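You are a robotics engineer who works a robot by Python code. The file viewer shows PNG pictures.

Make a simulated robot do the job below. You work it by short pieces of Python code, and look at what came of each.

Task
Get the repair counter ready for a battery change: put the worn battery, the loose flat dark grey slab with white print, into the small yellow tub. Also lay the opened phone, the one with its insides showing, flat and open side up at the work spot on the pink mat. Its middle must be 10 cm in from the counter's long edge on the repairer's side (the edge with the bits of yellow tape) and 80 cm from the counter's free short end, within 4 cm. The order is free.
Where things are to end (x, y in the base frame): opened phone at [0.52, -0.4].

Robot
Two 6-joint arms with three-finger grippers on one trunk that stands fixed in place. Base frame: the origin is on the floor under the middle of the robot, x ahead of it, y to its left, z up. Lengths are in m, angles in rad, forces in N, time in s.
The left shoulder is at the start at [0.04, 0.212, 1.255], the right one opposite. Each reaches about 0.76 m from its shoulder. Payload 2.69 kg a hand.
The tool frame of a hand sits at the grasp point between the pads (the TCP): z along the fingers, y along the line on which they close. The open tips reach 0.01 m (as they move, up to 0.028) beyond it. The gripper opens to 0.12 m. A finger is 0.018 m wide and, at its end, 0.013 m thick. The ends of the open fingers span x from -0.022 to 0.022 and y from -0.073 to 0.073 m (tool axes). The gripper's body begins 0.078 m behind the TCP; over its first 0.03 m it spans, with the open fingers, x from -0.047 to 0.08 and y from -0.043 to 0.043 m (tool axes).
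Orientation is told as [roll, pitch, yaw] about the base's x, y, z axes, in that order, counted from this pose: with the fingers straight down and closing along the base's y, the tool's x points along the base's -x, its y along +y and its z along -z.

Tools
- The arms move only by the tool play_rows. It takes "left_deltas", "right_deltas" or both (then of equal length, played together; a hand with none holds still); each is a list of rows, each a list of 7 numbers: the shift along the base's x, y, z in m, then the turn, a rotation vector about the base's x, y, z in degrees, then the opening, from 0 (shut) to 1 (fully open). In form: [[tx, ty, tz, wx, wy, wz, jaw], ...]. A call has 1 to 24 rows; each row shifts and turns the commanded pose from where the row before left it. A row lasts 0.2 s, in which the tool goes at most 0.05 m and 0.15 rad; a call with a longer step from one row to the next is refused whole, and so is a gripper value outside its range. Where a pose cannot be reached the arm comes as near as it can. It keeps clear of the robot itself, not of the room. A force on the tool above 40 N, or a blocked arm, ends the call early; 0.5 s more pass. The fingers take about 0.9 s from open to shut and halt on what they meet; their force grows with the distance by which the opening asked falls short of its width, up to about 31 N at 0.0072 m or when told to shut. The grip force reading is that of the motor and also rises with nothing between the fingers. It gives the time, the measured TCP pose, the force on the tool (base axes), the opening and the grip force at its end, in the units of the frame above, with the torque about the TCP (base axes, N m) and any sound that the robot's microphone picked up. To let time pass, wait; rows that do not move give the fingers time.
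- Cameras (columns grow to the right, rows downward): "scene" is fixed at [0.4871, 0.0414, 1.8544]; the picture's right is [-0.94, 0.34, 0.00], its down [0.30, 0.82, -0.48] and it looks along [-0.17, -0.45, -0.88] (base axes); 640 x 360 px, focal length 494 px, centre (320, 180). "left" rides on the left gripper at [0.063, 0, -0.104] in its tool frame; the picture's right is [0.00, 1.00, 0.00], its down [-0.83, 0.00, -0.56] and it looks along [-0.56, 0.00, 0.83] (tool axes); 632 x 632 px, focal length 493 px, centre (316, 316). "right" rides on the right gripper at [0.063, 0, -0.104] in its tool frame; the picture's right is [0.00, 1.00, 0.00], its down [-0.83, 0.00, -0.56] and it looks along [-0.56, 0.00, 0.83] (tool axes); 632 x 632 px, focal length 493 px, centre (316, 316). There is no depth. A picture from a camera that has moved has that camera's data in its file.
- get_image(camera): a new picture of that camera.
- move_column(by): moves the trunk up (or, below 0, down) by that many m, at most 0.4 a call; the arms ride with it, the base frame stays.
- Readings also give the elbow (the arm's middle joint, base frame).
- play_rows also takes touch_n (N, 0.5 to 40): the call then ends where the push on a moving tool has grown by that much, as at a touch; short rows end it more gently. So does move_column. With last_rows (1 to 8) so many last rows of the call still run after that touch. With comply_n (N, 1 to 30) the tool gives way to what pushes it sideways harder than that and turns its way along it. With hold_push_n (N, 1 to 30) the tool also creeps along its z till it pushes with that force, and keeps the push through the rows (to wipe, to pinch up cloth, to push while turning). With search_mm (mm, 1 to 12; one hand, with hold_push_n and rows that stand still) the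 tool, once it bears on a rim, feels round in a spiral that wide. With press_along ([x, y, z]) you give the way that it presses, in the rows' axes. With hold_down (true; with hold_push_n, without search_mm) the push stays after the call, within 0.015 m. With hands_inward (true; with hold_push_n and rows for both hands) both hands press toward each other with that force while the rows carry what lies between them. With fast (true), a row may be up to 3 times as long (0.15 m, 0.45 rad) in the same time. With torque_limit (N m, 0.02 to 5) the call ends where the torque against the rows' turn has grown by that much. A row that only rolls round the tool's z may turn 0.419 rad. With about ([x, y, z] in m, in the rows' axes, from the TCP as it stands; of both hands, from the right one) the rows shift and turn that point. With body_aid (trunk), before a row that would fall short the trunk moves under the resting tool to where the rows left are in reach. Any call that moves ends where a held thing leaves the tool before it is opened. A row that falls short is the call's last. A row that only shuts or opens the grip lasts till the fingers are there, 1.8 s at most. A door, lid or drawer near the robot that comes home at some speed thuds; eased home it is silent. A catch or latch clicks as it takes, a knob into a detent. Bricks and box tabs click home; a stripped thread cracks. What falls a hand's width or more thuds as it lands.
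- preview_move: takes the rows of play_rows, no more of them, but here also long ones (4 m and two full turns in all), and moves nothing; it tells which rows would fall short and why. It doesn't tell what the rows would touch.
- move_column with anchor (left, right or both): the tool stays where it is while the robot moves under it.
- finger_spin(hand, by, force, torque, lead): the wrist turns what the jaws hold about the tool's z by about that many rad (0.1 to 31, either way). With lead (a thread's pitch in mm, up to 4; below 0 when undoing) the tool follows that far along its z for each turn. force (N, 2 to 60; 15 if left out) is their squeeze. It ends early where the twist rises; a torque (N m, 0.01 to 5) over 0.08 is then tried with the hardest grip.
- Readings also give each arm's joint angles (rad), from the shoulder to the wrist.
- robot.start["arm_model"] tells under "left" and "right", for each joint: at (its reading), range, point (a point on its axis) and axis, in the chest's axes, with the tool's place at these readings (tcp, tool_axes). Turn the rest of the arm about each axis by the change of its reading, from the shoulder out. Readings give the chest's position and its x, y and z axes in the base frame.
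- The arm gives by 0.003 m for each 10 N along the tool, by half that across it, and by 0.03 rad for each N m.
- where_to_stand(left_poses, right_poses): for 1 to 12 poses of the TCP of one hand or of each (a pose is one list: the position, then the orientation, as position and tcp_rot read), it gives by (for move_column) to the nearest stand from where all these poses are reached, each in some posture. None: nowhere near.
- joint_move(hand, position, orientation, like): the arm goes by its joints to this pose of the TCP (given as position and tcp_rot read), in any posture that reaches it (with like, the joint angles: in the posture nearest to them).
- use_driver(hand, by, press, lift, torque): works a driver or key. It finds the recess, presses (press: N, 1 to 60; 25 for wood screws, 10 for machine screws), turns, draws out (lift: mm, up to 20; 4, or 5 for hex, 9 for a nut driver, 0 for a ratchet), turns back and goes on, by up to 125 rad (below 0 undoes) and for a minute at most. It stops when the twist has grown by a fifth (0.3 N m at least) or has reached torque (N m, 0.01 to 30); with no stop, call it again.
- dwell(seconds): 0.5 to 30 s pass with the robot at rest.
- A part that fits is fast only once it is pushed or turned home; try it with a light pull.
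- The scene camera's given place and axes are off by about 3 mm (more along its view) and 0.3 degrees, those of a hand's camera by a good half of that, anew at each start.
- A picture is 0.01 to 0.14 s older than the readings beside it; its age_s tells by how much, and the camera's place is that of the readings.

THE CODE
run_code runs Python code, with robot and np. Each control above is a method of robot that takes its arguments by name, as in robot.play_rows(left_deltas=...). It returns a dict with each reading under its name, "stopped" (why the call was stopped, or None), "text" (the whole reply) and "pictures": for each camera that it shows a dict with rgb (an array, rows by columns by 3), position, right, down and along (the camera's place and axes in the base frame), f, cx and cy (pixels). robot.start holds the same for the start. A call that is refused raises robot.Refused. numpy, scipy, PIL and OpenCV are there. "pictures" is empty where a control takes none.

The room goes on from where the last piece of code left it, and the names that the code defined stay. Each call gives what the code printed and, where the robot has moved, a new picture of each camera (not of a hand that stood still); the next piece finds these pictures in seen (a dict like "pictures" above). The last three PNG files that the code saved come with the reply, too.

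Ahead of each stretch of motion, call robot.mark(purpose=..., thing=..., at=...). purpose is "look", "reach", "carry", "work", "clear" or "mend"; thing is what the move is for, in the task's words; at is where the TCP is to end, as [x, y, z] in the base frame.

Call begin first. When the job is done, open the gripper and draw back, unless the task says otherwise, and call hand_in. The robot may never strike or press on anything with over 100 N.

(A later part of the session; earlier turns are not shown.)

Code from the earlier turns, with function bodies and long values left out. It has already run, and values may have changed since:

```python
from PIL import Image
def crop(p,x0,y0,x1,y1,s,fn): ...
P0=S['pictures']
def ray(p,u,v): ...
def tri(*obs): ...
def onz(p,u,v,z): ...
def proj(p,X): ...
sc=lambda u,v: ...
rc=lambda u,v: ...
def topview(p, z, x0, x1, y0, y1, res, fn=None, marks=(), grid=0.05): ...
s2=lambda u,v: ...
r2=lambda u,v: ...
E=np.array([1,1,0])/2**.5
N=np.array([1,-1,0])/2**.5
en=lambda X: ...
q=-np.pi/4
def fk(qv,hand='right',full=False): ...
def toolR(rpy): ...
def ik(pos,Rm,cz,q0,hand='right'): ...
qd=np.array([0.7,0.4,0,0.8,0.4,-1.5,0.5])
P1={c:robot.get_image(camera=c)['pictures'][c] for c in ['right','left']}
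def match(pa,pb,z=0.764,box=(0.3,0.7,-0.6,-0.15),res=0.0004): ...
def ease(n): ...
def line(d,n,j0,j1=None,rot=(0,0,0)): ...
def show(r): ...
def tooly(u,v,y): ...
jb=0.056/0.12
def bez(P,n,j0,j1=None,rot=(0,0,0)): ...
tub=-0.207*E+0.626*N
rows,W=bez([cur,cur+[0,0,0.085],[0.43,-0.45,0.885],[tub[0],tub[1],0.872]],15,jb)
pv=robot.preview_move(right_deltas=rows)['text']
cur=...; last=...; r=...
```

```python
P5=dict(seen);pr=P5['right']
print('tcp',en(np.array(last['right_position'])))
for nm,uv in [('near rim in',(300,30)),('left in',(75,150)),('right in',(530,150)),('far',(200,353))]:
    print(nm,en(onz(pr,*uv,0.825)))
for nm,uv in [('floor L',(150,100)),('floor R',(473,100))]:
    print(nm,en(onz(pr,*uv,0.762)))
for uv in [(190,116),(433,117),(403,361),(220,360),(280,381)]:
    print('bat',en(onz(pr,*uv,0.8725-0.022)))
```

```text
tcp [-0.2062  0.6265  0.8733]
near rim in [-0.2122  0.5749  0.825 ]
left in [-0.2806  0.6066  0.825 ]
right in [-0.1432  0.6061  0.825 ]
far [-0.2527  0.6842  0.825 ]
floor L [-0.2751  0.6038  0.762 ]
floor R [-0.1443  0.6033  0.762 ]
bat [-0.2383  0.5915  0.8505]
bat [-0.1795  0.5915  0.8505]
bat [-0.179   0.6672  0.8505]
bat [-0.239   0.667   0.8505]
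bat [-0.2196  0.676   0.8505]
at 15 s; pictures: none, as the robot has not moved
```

```python
tgt=cur-0.004*N-0.003*E;tgt[2]=0.797
robot.mark(purpose="carry",thing="worn battery",at=[float(tgt[0]),float(tgt[1]),0.789])
rows,W=bez([cur,[tgt[0],tgt[1],0.86],[tgt[0],tgt[1],0.84],tgt],5,jb)
r=robot.play_rows(right_deltas=rows);show(r);cur=W[-1]
if r['stopped'] is None and abs(r['right_force'][2])<3:
    r=robot.play_rows(right_deltas=[[0,0,-0.002,0,0,0,jb]]*2+[[0,0,-0.0012,0,0,0,jb]]*8,touch_n=2.5);show(r)
last=r
```

```text
None {'time': 16.1, 'left_position': [0.5525, 0.2125, 0.9394], 'right_position': [0.2908, -0.5869, 0.7967], 'right_tcp_rot': [-0.002, 0.0, -0.785], 'right_force': [-0.4, -0.3, -0.1], 'right_torque': [0.01, 0.01, 0.0], 'right_grip_width': 0.0619, 'right_finger_force': 18.7, 'right_joint angles': [0.143, 1.038, 0.0, 1.052, 1.033, -1.445, 0.34], 'right_elbow': [0.0892, -0.4652, 1.0612], 'chest position': [0.0003, -0.0011, 1.205]}
  > right joints allow a turn about the tool's z of: [2.618, -3.316]
stopped in row 7 (right hand): the force on the tool changed by as much as was asked; the commanded pose now lies on the row's line, as far along as the tool got {'time': 18.0, 'left_position': [0.5525, 0.2125, 0.9394], 'right_position': [0.2907, -0.5897, 0.7907], 'right_tcp_rot': [-0.001, 0.0, -0.785], 'right_force': [0.4, -1.3, 0.4], 'right_torque': [-0.08, 0.02, 0.0], 'right_grip_width': 0.0619, 'right_finger_force': 19.2, 'right_joint angles': [0.157, 1.021, 0.0, 1.026, 1.014, -1.436, 0.323], 'right_elbow': [0.0938, -0.4591, 1.0583], 'chest position': [0.0002, -0.001, 1.2049]}
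  > right joints allow a turn about the tool's z of: [2.618, -3.316]
  > stopped in row 7 (right hand): the force on the tool changed by as much as was asked; the commanded pose now lies on the row's line, as far along as the tool got
at 18 s; pictures: scene, right
```

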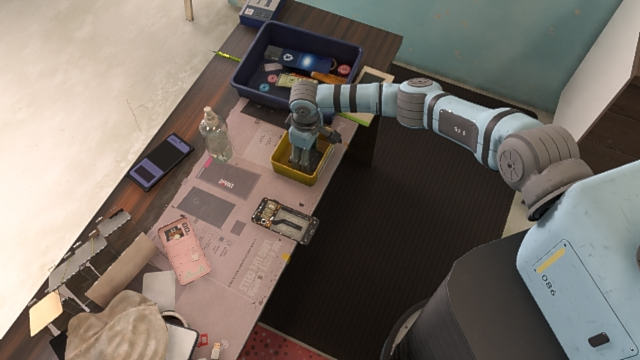

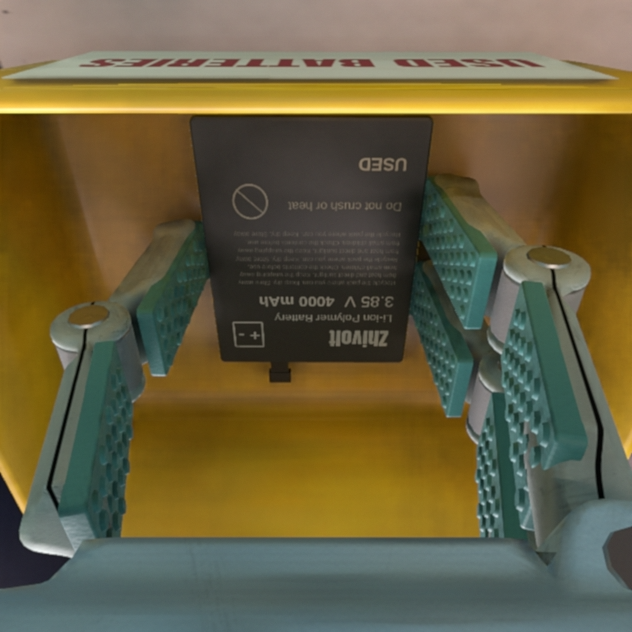

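```python
robot.mark(purpose="clear",thing="worn battery",at=[0.291,-0.589,0.865])
cur=np.array([tgt[0],tgt[1],0.790])
ph=np.array([0.403,-0.442,0.874])
rows=[[0,0,0,0,0,0,0.54],[0,0,0,0,0,0,0.61]]
rw,W=bez([cur,cur+[0,0,0.09],cur+[0,0,0.10],cur+[0.02,0.025,0.095],ph],12,0.61)
for i,x in enumerate(rw):
    x[6]=0.61+(0.73-0.61)*float(np.clip((i-5)/5,0,1));print(en(W[i+1]),round(x[6],2))
rows+=rw
pv=robot.preview_move(right_deltas=rows)['text'];print(pv)
if 'every row is in reach' in pv:
    r=robot.play_rows(right_deltas=rows[:2]);show(r)
    if r['right_grip_width']>0.069:
        r=robot.play_rows(right_deltas=rows[2:7]);show(r)
        robot.mark(purpose="reach",thing="opened phone",at=[0.403,-0.442,0.786])
        if r['stopped'] is None:
            r=robot.play_rows(right_deltas=rows[7:]);show(r);cur=W[-1]
    last=r
```

```text
[-0.21    0.622   0.7951] 0.61
[-0.21    0.622   0.8094] 0.61
[-0.2097  0.622   0.8308] 0.61
[-0.2071  0.6217  0.8576] 0.61
[-0.1886  0.6193  0.8797] 0.61
[-0.1568  0.6152  0.8826] 0.61
[-0.1247  0.6109  0.8811] 0.63
[-0.0945  0.6067  0.879 ] 0.66
[-0.0679  0.6031  0.877 ] 0.68
[-0.0467  0.6002  0.8754] 0.71
[-0.0327  0.5982  0.8744] 0.73
[-0.0276  0.5975  0.874 ] 0.73
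every row is in reach
None {'time': 18.8, 'left_position': [0.5525, 0.2124, 0.9394], 'right_position': [0.2893, -0.5879, 0.7898], 'right_tcp_rot': [-0.002, 0.0, -0.785], 'right_force': [0.9, -0.3, 1.2], 'right_mean force': [-0.05, 0.17, 0.64], 'right_torque': [0.02, 0.02, -0.01], 'right_grip_width': 0.073, 'right_finger_force': 0.0, 'right_joint angles': [0.15, 1.023, 0.0, 1.031, 1.019, -1.435, 0.326], 'right_elbow': [0.0899, -0.4641, 1.0567], 'chest position': [0.0002, -0.0011, 1.2049]}
  > right joints allow a turn about the tool's z of: [2.618, -3.316]
None {'time': 20.3, 'left_position': [0.5527, 0.2128, 0.9391], 'right_position': [0.3044, -0.5696, 0.8803], 'right_tcp_rot': [-0.005, -0.003, -0.785], 'right_force': [0.5, 1.4, 0.1], 'right_torque': [0.0, -0.02, 0.02], 'right_grip_width': 0.073, 'right_finger_force': 0.0, 'right_joint angles': [0.105, 1.218, 0.0, 1.312, 1.199, -1.585, 0.545], 'right_elbow': [0.0785, -0.4863, 1.1065], 'chest position': [0.0006, -0.0005, 1.2049]}
  > right joints allow a turn about the tool's z of: [2.443, -3.491]
None {'time': 21.9, 'left_position': [0.5527, 0.2125, 0.9393], 'right_position': [0.4009, -0.4403, 0.8753], 'right_tcp_rot': [0.001, -0.001, -0.787], 'right_force': [-0.3, -0.4, 0.1], 'right_torque': [-0.02, 0.0, 0.0], 'right_grip_width': 0.088, 'right_finger_force': 0.1, 'right_joint angles': [0.522, 0.695, 0.0, 1.412, 0.646, -1.967, 0.679], 'right_elbow': [0.1752, -0.3999, 1.0238], 'chest position': [0.0004, -0.0008, 1.205]}
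  > right joints allow a turn about the tool's z of: [2.269, -3.665]
at 22 s; pictures: scene, right
```

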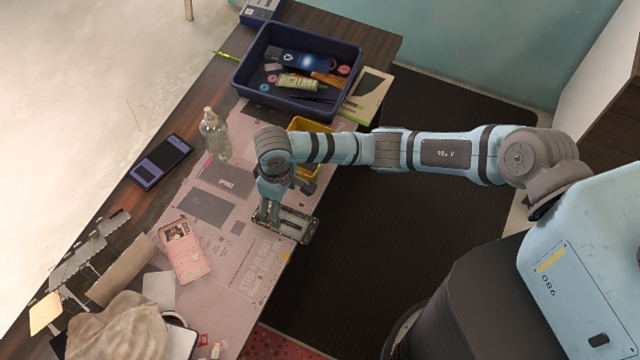

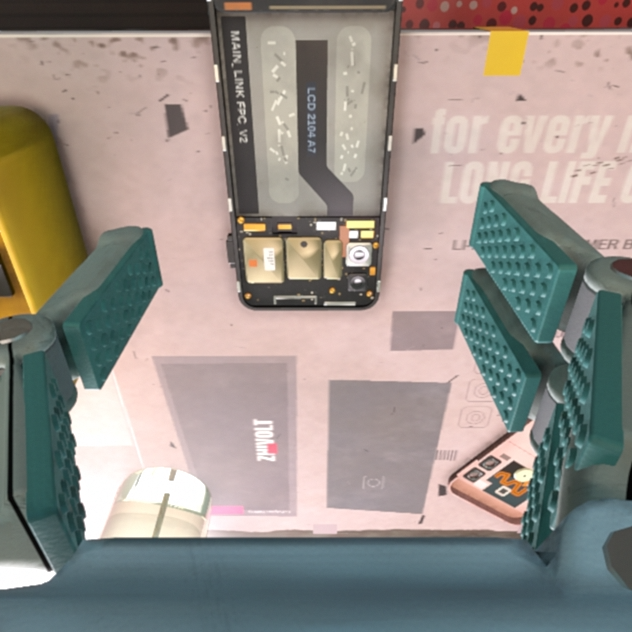

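```python
P6=dict(seen);pr=P6['right']
print('tcp',en(np.array(last['right_position'])),'cam',en(np.array(pr['position'])),pr['right'])
M=match(P1['right'],pr,z=0.765,box=(0.3,0.6,-0.6,-0.3),res=0.0004)
ee=M[:,:3]@E;nn=M[:,:3]@N
a=(ee>-0.06)&(ee<0.0)&(nn>0.55)&(nn<0.67);b=(ee>0.015)&(nn>0.55)&(nn<0.72)
print(np.round(np.sort(M[a,2]),4),np.median(M[b,2]))
for uv in [(209,10),(403,10),(237,285),(381,285),(310,310),(229,250)]:
    print(uv,en(onz(pr,*uv,0.768)))
for uv in [(440,82),(615,250),(85,510),(235,625)]:
    print('P0',en(onz(*rc(*uv),0.768)))
crop(pr,180,0,440,330,3.5,'a.png')
```

```text
tcp [-0.0279  0.5948  0.8753] cam [-0.0283  0.5329  0.9788] [ 0.7062  0.708  -0.0011]
[0.7657 0.7658 0.7664 0.7665 0.7673 0.7674 0.7674 0.7674 0.7674 0.7677
 0.7679 0.7681 0.7684 0.7684 0.7692 0.7695 0.7705 0.7708 0.7708 0.7715
 0.7726 0.7729 0.7738 0.7738 0.7751 0.7758 0.7761 0.7766 0.7769 0.7771
 0.7772 0.7775 0.7776 0.7778 0.7786 0.7787 0.7804 0.7813 0.7817 0.7857] 0.7592074644380467
(209, 10) [-0.0674  0.5398  0.768 ]
(403, 10) [0.0031 0.5397 0.768 ]
(237, 285) [-0.0673  0.6551  0.768 ]
(381, 285) [0.0037 0.655  0.768 ]
(310, 310) [-0.0314  0.6697  0.768 ]
(229, 250) [-0.0694  0.6361  0.768 ]
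P0 [-0.0597  0.5213  0.768 ]
P0 [-0.0027  0.5208  0.768 ]
P0 [-0.0535  0.6734  0.768 ]
P0 [-0.0028  0.6735  0.768 ]
at 22 s; pictures: a.png
```

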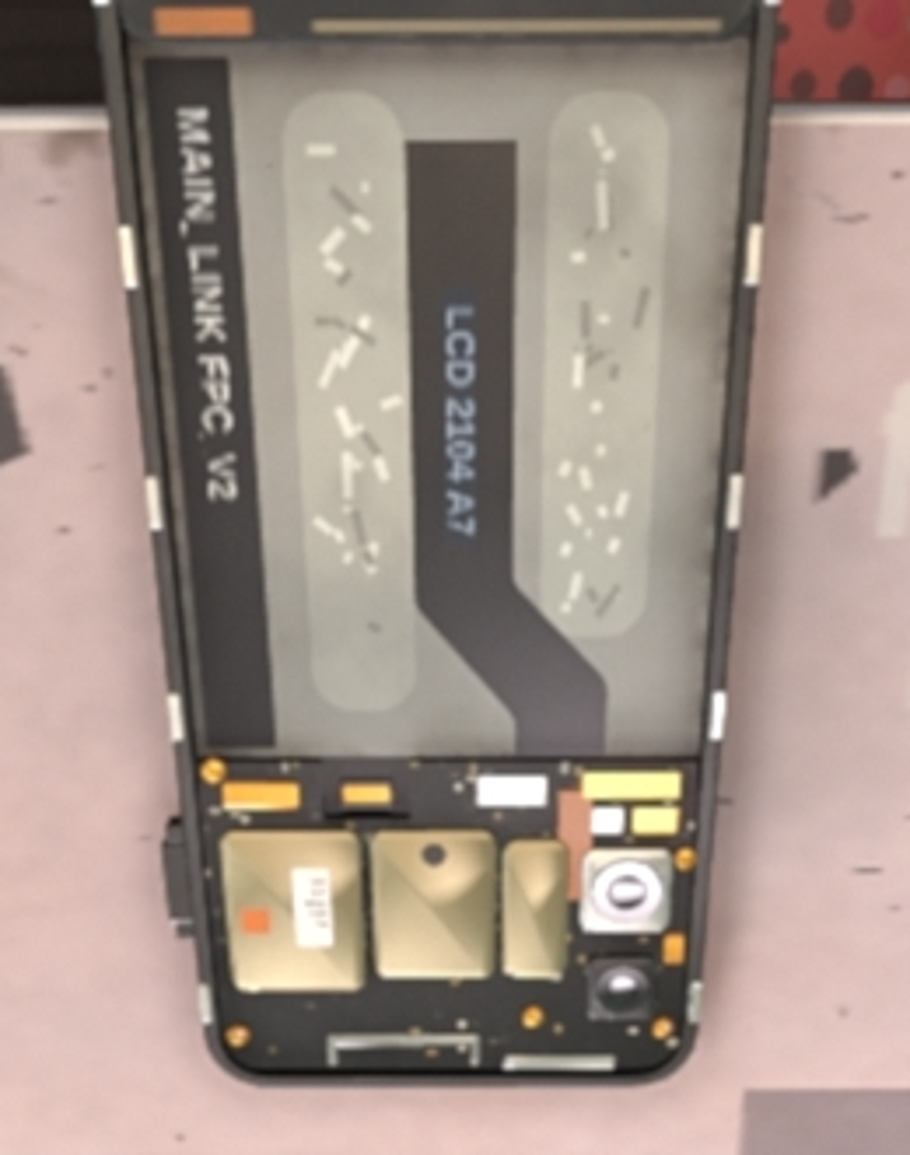

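```python
robot.mark(purpose="reach",thing="opened phone",at=[0.401,-0.444,0.786])
r=robot.move_column(by=-0.07);show(r);last=r
```

```text
None {'time': 23.3, 'left_position': [0.553, 0.2113, 0.8714], 'right_position': [0.4027, -0.4402, 0.8056], 'right_tcp_rot': [0.003, -0.001, -0.787], 'right_force': [0.5, 0.0, -0.6], 'right_torque': [-0.04, -0.04, -0.01], 'right_grip_width': 0.088, 'right_finger_force': 0.2, 'right_joint angles': [0.522, 0.696, 0.0, 1.415, 0.651, -1.967, 0.681], 'right_elbow': [0.1764, -0.4005, 0.9529], 'chest position': [-0.0005, -0.0001, 1.135]}
at 23 s; pictures: scene, right, left
```

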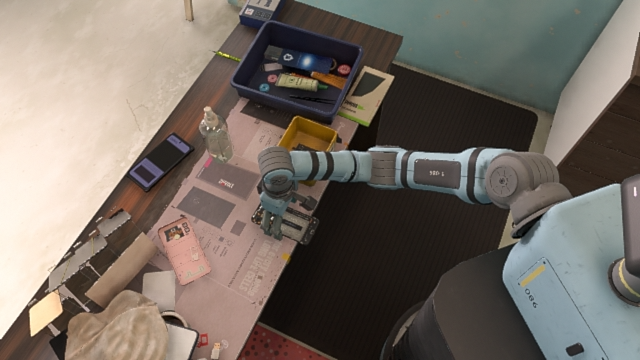

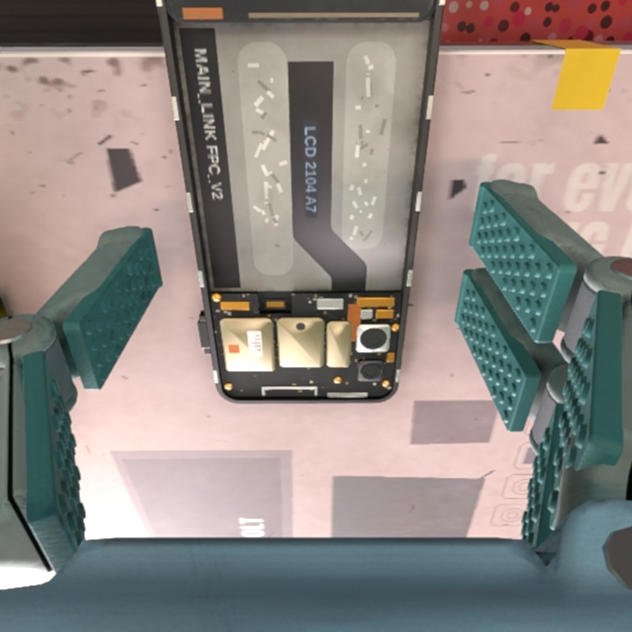

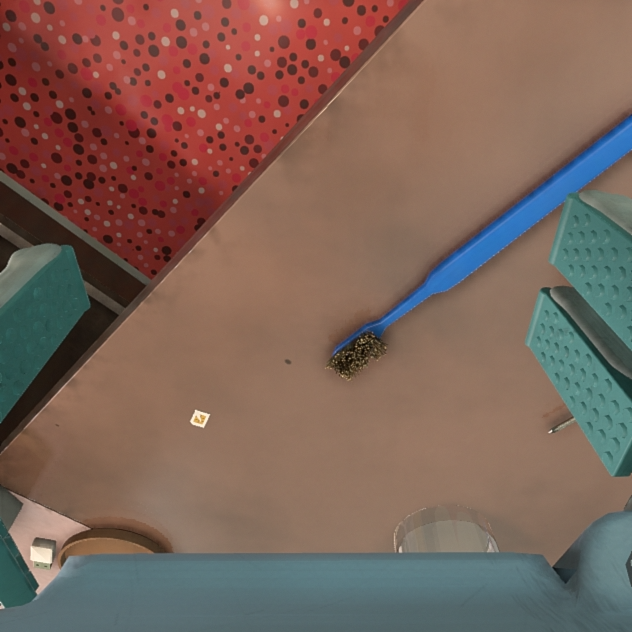

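```python
P7=dict(seen)
d=-0.002*E+np.array([0,0,-0.0185])
rows=line(d,4,0.73)
r=robot.play_rows(right_deltas=rows,touch_n=4);show(r);last=r
cur=cur+[0,0,-0.07]+d;print(cur)
```

```text
None {'time': 24.6, 'left_position': [0.5527, 0.2119, 0.8697], 'right_position': [0.402, -0.4432, 0.7867], 'right_tcp_rot': [0.001, -0.001, -0.787], 'right_force': [0.0, 0.5, -0.2], 'right_torque': [0.01, 0.01, -0.02], 'right_grip_width': 0.088, 'right_finger_force': 0.1, 'right_joint angles': [0.496, 0.686, 0.0, 1.377, 0.634, -1.911, 0.66], 'right_elbow': [0.1714, -0.3974, 0.9496], 'chest position': [-0.0004, -0.0001, 1.1351]}
  > right joints allow a turn about the tool's z of: [2.269, -3.665]
[ 0.40158579 -0.44341421  0.7855    ]
at 25 s; pictures: scene, right
```

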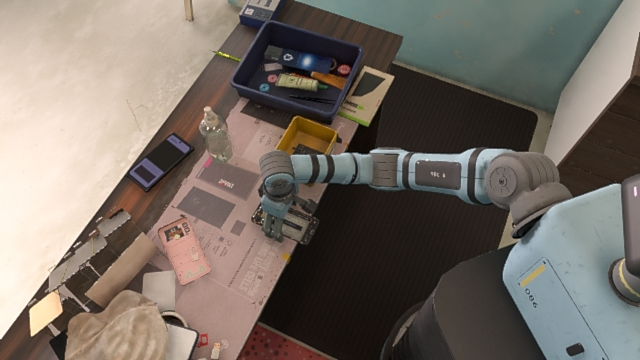

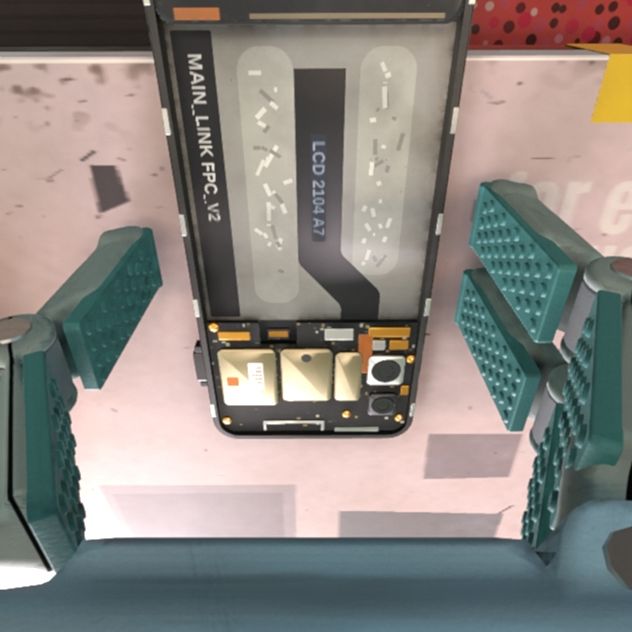

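```python
jp=0.067/0.12
r=robot.play_rows(right_deltas=[[0,0,-0.0006,0,0,0,0.66],[0,0,0,0,0,0,jp],[0,0,0,0,0,0,jp]]);show(r);last=r
cur=cur+[0,0,-0.0006]
```

```text
None {'time': 25.8, 'left_position': [0.5527, 0.2119, 0.8696], 'right_position': [0.4006, -0.4438, 0.7873], 'right_tcp_rot': [0.001, -0.001, -0.787], 'right_force': [0.3, 0.2, 0.5], 'right_mean force': [-0.25, 0.37, 0.99], 'right_torque': [-0.04, -0.06, -0.01], 'right_grip_width': 0.072, 'right_finger_force': 18.0, 'right_joint angles': [0.49, 0.688, 0.0, 1.382, 0.637, -1.911, 0.663], 'right_elbow': [0.1701, -0.3979, 0.9492], 'chest position': [-0.0004, -0.0001, 1.1351]}
  > right joints allow a turn about the tool's z of: [2.269, -3.665]
at 26 s; pictures: scene, right
```

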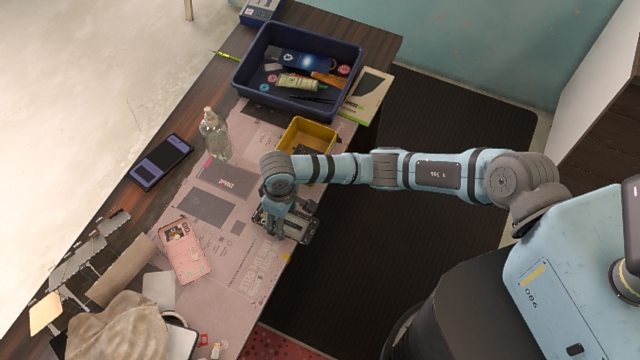

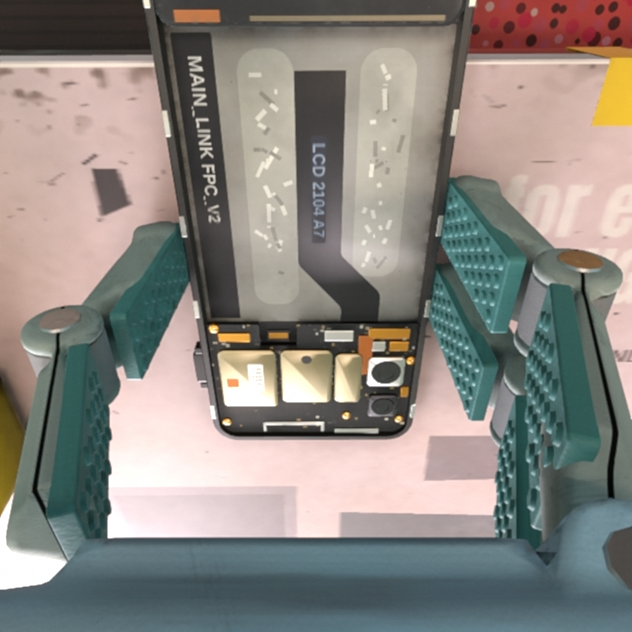

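```python
P8=dict(seen)
dst=np.array([0.515,-0.400,0.798])
rows,W=bez([cur,cur+[0,0,0.045],dst+[-0.01,-0.004,0.035],dst],10,jp)
for w in W:
    qv,e=ik(w,toolR([0,0,q]),1.1351,qd);print(np.round(w,3),np.round(qv,2),round(e,4))
pv=robot.preview_move(right_deltas=rows+[[0,0,-0.016,0,0,0,jp]])['text'];print(pv)
if 'every row is in reach' in pv:
    robot.mark(purpose="carry",thing="opened phone",at=[0.515,-0.400,0.786])
    r=robot.play_rows(right_deltas=rows);show(r);last=r;cur=W[-1]
```

```text
[ 0.402 -0.443  0.785] [ 0.5   0.68  0.    1.37  0.62 -1.91  0.65] 0.0
[ 0.402 -0.443  0.789] [ 0.5   0.68  0.    1.37  0.63 -1.92  0.65] 0.0
[ 0.406 -0.442  0.799] [ 0.53  0.68  0.    1.38  0.62 -1.95  0.66] 0.0
[ 0.417 -0.438  0.81 ] [ 0.59  0.65  0.    1.35  0.58 -1.98  0.64] 0.0
[ 0.434 -0.431  0.818] [ 0.67  0.6   0.    1.28  0.5  -1.99  0.61] 0.0
[ 0.454 -0.423  0.821] [ 0.76  0.54  0.    1.17  0.42 -1.97  0.57] 0.0
[ 0.475 -0.416  0.821] [ 0.84  0.49  0.    1.05  0.34 -1.93  0.53] 0.0
[ 0.493 -0.409  0.817] [ 0.92  0.44  0.    0.9   0.27 -1.86  0.51] 0.0
[ 0.507 -0.403  0.81 ] [ 0.98  0.4   0.    0.76  0.22 -1.77  0.49] 0.0
[ 0.513 -0.401  0.802] [ 1.02  0.39  0.    0.65  0.2  -1.7   0.48] 0.0
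[ 0.515 -0.4    0.798] [ 1.04  0.38  0.    0.61  0.19 -1.68  0.47] 0.0
every row is in reach
None {'time': 28.2, 'left_position': [0.5528, 0.2118, 0.8695], 'right_position': [0.5143, -0.3995, 0.7999], 'right_tcp_rot': [0.001, -0.001, -0.787], 'right_force': [-1.2, 0.8, -0.8], 'right_torque': [-0.02, -0.03, 0.01], 'right_grip_width': 0.072, 'right_finger_force': 18.3, 'right_joint angles': [1.021, 0.384, 0.0, 0.649, 0.201, -1.698, 0.482], 'right_elbow': [0.2832, -0.3225, 1.016], 'chest position': [-0.0003, -0.0003, 1.1351]}
  > right joints allow a turn about the tool's z of: [2.443, -3.491]
at 28 s; pictures: scene, right
```

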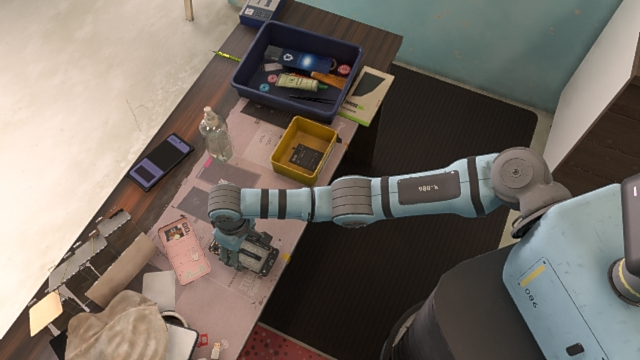

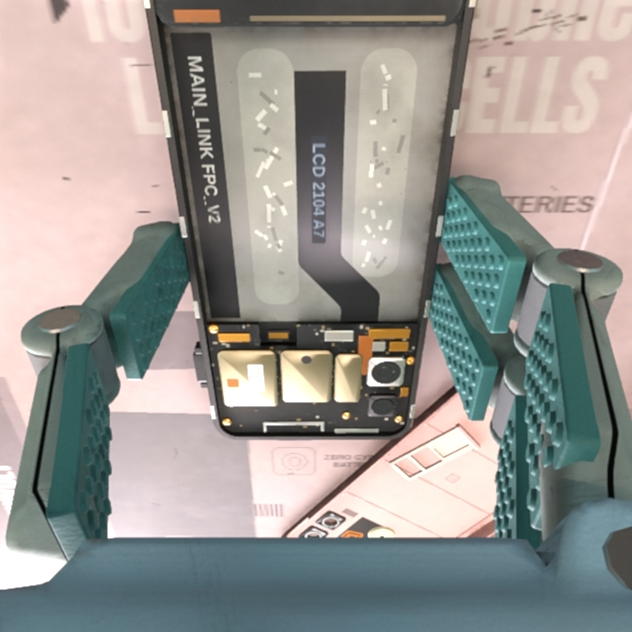

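```python
P9=dict(seen);pr=P9['right']
a=onz(pr,453,389,0.762);b=onz(pr,283,536,0.762)
t=(b-a)/np.linalg.norm(b-a);nrm=np.array([t[1],-t[0],0])
print(a,b)
for uv in [(405,433),(411,425),(398,437)]:
    c=onz(pr,*uv,0.768+0.013);print(np.round(c,4),round(float((c-a)@nrm),4))
```

```text
[ 0.59639119 -0.40869701  0.762     ] [ 0.61604643 -0.52518079  0.762     ]
[ 0.5842 -0.4261  0.781 ] 0.0149
[ 0.5825 -0.422   0.781 ] 0.0159
[ 0.584  -0.4291  0.781 ] 0.0156
at 28 s; pictures: none, as the robot has not moved
```

```python
r=robot.play_rows(right_deltas=[[0.001,0,-0.004,0,0,0,jp]]*2+[[0,0,-0.002,0,0,0,jp]]+[[0,0,-0.0012,0,0,0,jp]]*7,touch_n=3);show(r);last=r
```

```text
stopped in row 8 (right hand): the force on the tool changed by as much as was asked; the commanded pose now lies on the row's line, as far along as the tool got {'time': 30.4, 'left_position': [0.5526, 0.212, 0.8695], 'right_position': [0.5155, -0.3993, 0.7866], 'right_tcp_rot': [0.001, -0.001, -0.787], 'right_force': [1.7, -0.9, 1.4], 'right_torque': [0.02, 0.13, -0.01], 'right_grip_width': 0.072, 'right_finger_force': 17.8, 'right_joint angles': [1.042, 0.375, 0.0, 0.552, 0.188, -1.621, 0.469], 'right_elbow': [0.2886, -0.3197, 1.0216], 'chest position': [-0.0004, 0.0, 1.1351]}
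  > right joints allow a turn about the tool's z of: [2.443, -3.316]
  > stopped in row 8 (right hand): the force on the tool changed by as much as was asked; the commanded pose now lies on the row's line, as far along as the tool got
at 30 s; pictures: scene, right
```

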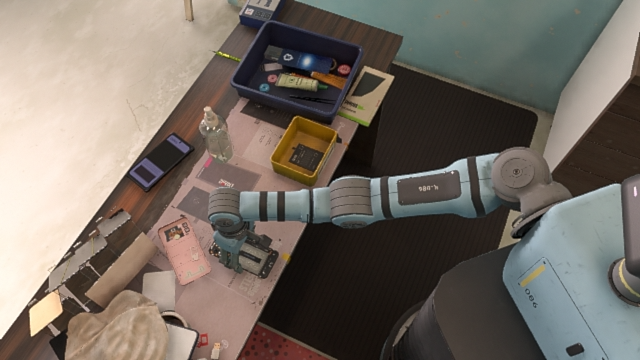

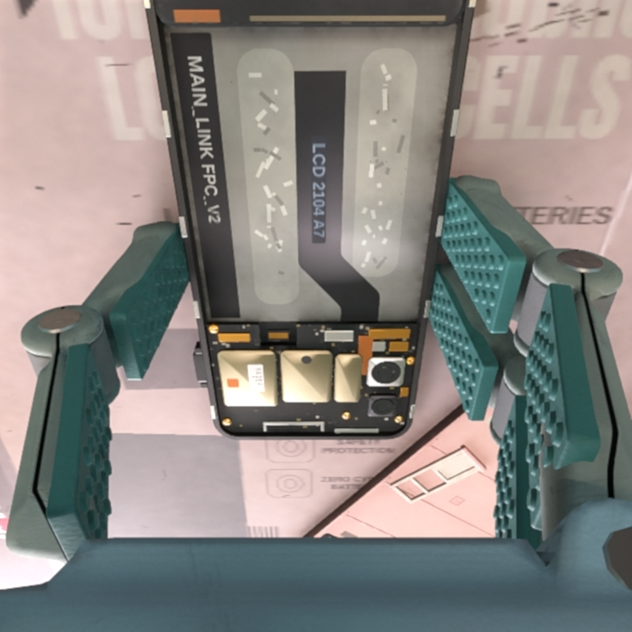

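```python
robot.mark(purpose="clear",thing="opened phone",at=[0.495,-0.378,0.95])
rows=[[0,0,0,0,0,0,0.72],[0,0,0.006,0,0,0,0.82],[-0.002,0.002,0.014,0,0,0,0.92],[-0.008,0.008,0.014,0,0,0,1.0],[-0.008,0.008,0.008,0,0,0,1.0],[-0.003,0.003,0.002,0,0,0,1.0]]
r=robot.play_rows(right_deltas=rows);show(r)
if r['stopped'] is None:
    r=robot.move_column(by=0.12);show(r)
last=r
```

```text
None {'time': 32.2, 'left_position': [0.5527, 0.2119, 0.8696], 'right_position': [0.496, -0.3767, 0.8291], 'right_tcp_rot': [0.001, -0.005, -0.787], 'right_force': [0.3, 0.1, 0.0], 'right_torque': [0.03, 0.01, 0.0], 'right_grip_width': 0.1194, 'right_finger_force': 0.0, 'right_joint angles': [0.89, 0.384, 0.0, 1.037, 0.257, -1.946, 0.581], 'right_elbow': [0.267, -0.323, 0.9874], 'chest position': [-0.0004, -0.0001, 1.1351]}
  > right joints allow a turn about the tool's z of: [2.443, -3.491]
None {'time': 34.2, 'left_position': [0.5529, 0.2121, 0.9885], 'right_position': [0.4972, -0.3766, 0.9472], 'right_tcp_rot': [0.003, 0.0, -0.789], 'right_force': [0.3, -0.1, 0.0], 'right_torque': [0.02, 0.0, 0.0], 'right_grip_width': 0.1194, 'right_finger_force': 0.1, 'right_joint angles': [0.895, 0.384, 0.0, 1.026, 0.255, -1.946, 0.578], 'right_elbow': [0.2702, -0.3206, 1.1038], 'chest position': [0.0006, 0.0004, 1.2548]}
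at 34 s; pictures: scene, right, left
```

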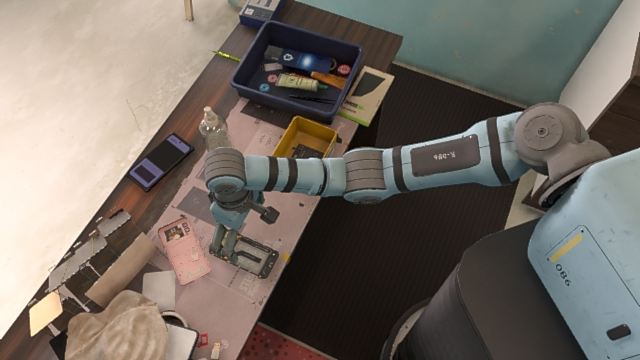

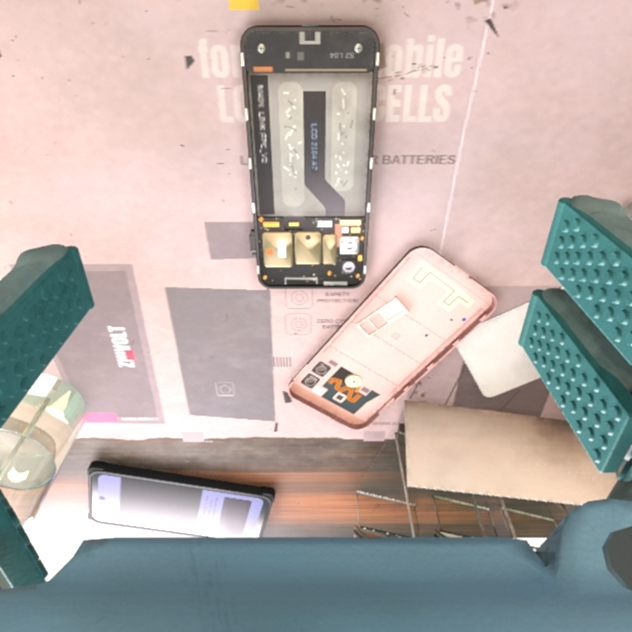

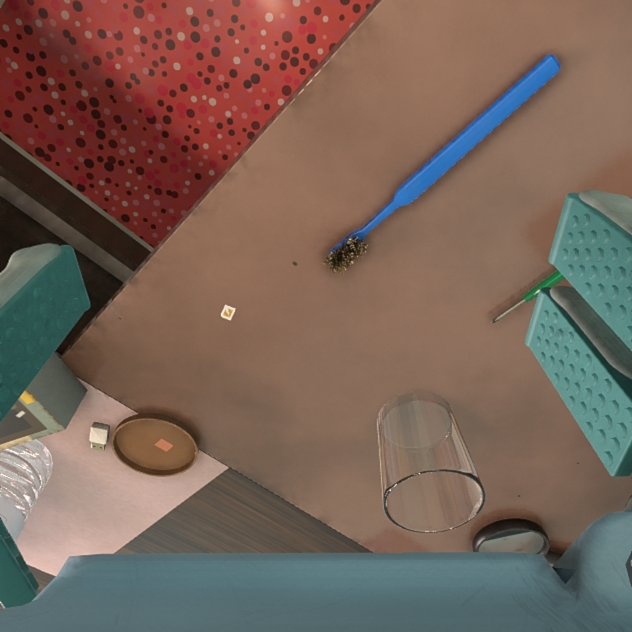

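```python
pr=seen['right']
a=onz(pr,310,26,0.766);b=onz(pr,311,288,0.768);c=(a+b)/2
print(c,'len',np.linalg.norm(a-b),'from edge',c@N-0.5477,'from end',c@E+0.717,'off',np.linalg.norm(c[:2]-[0.52,-0.4]))
Image.fromarray(np.vstack([P0['scene']['rgb'][:,:440],seen['scene']['rgb'][:,:440]]).astype(np.uint8)).resize((880,1440),Image.BICUBIC).save('a.png')
```

```text
[ 0.51369422 -0.39942156  0.767     ] len 0.15065469034758802 from edge 0.09797035545107835 from end 0.7978029716543995 off 0.006332259326749522
at 34 s; pictures: a.png
```

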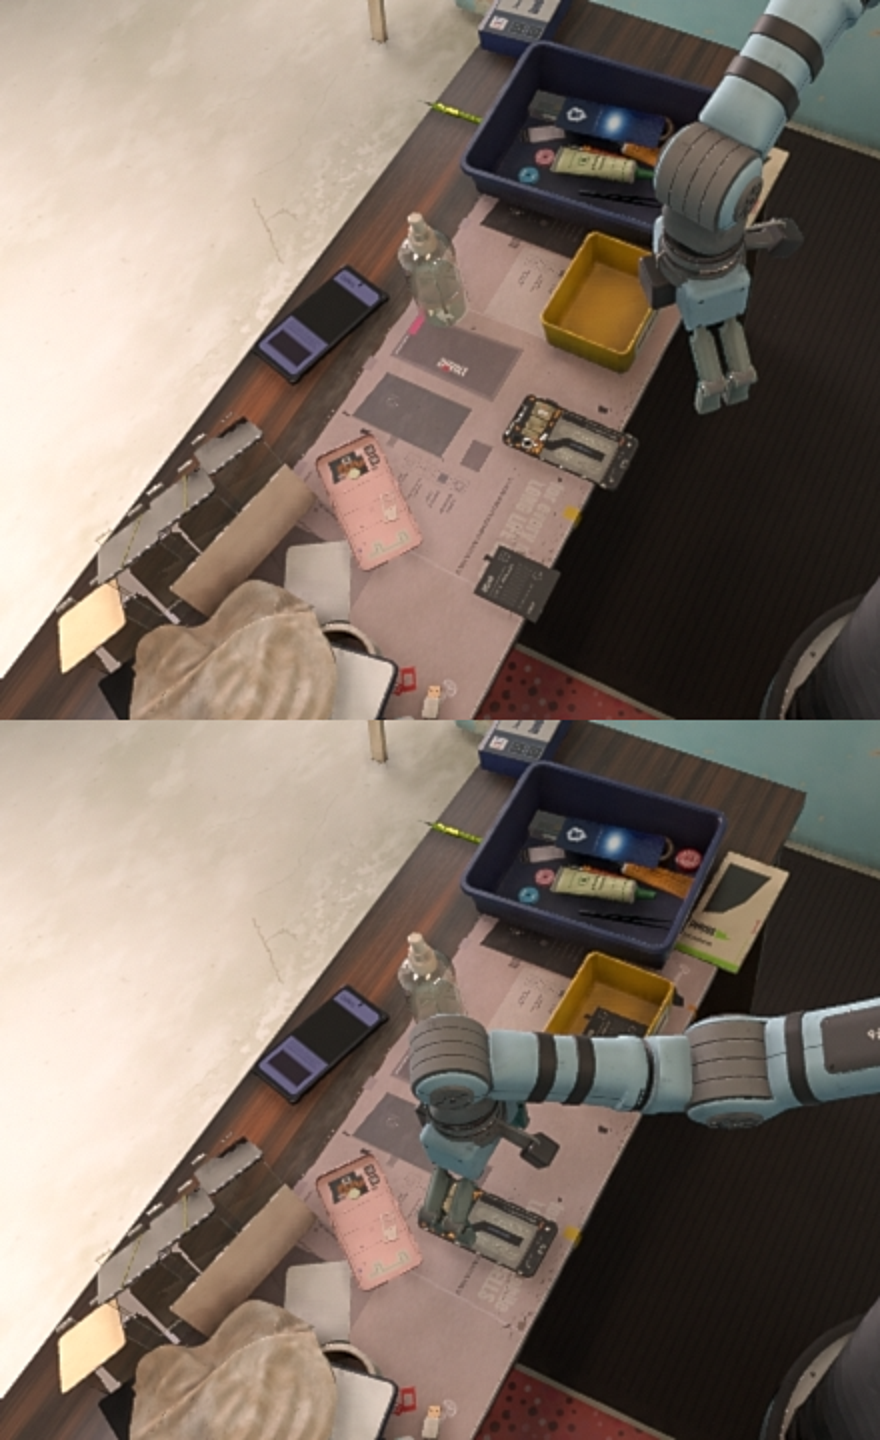

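Request:
hand_in()

```text
Handed in.
```

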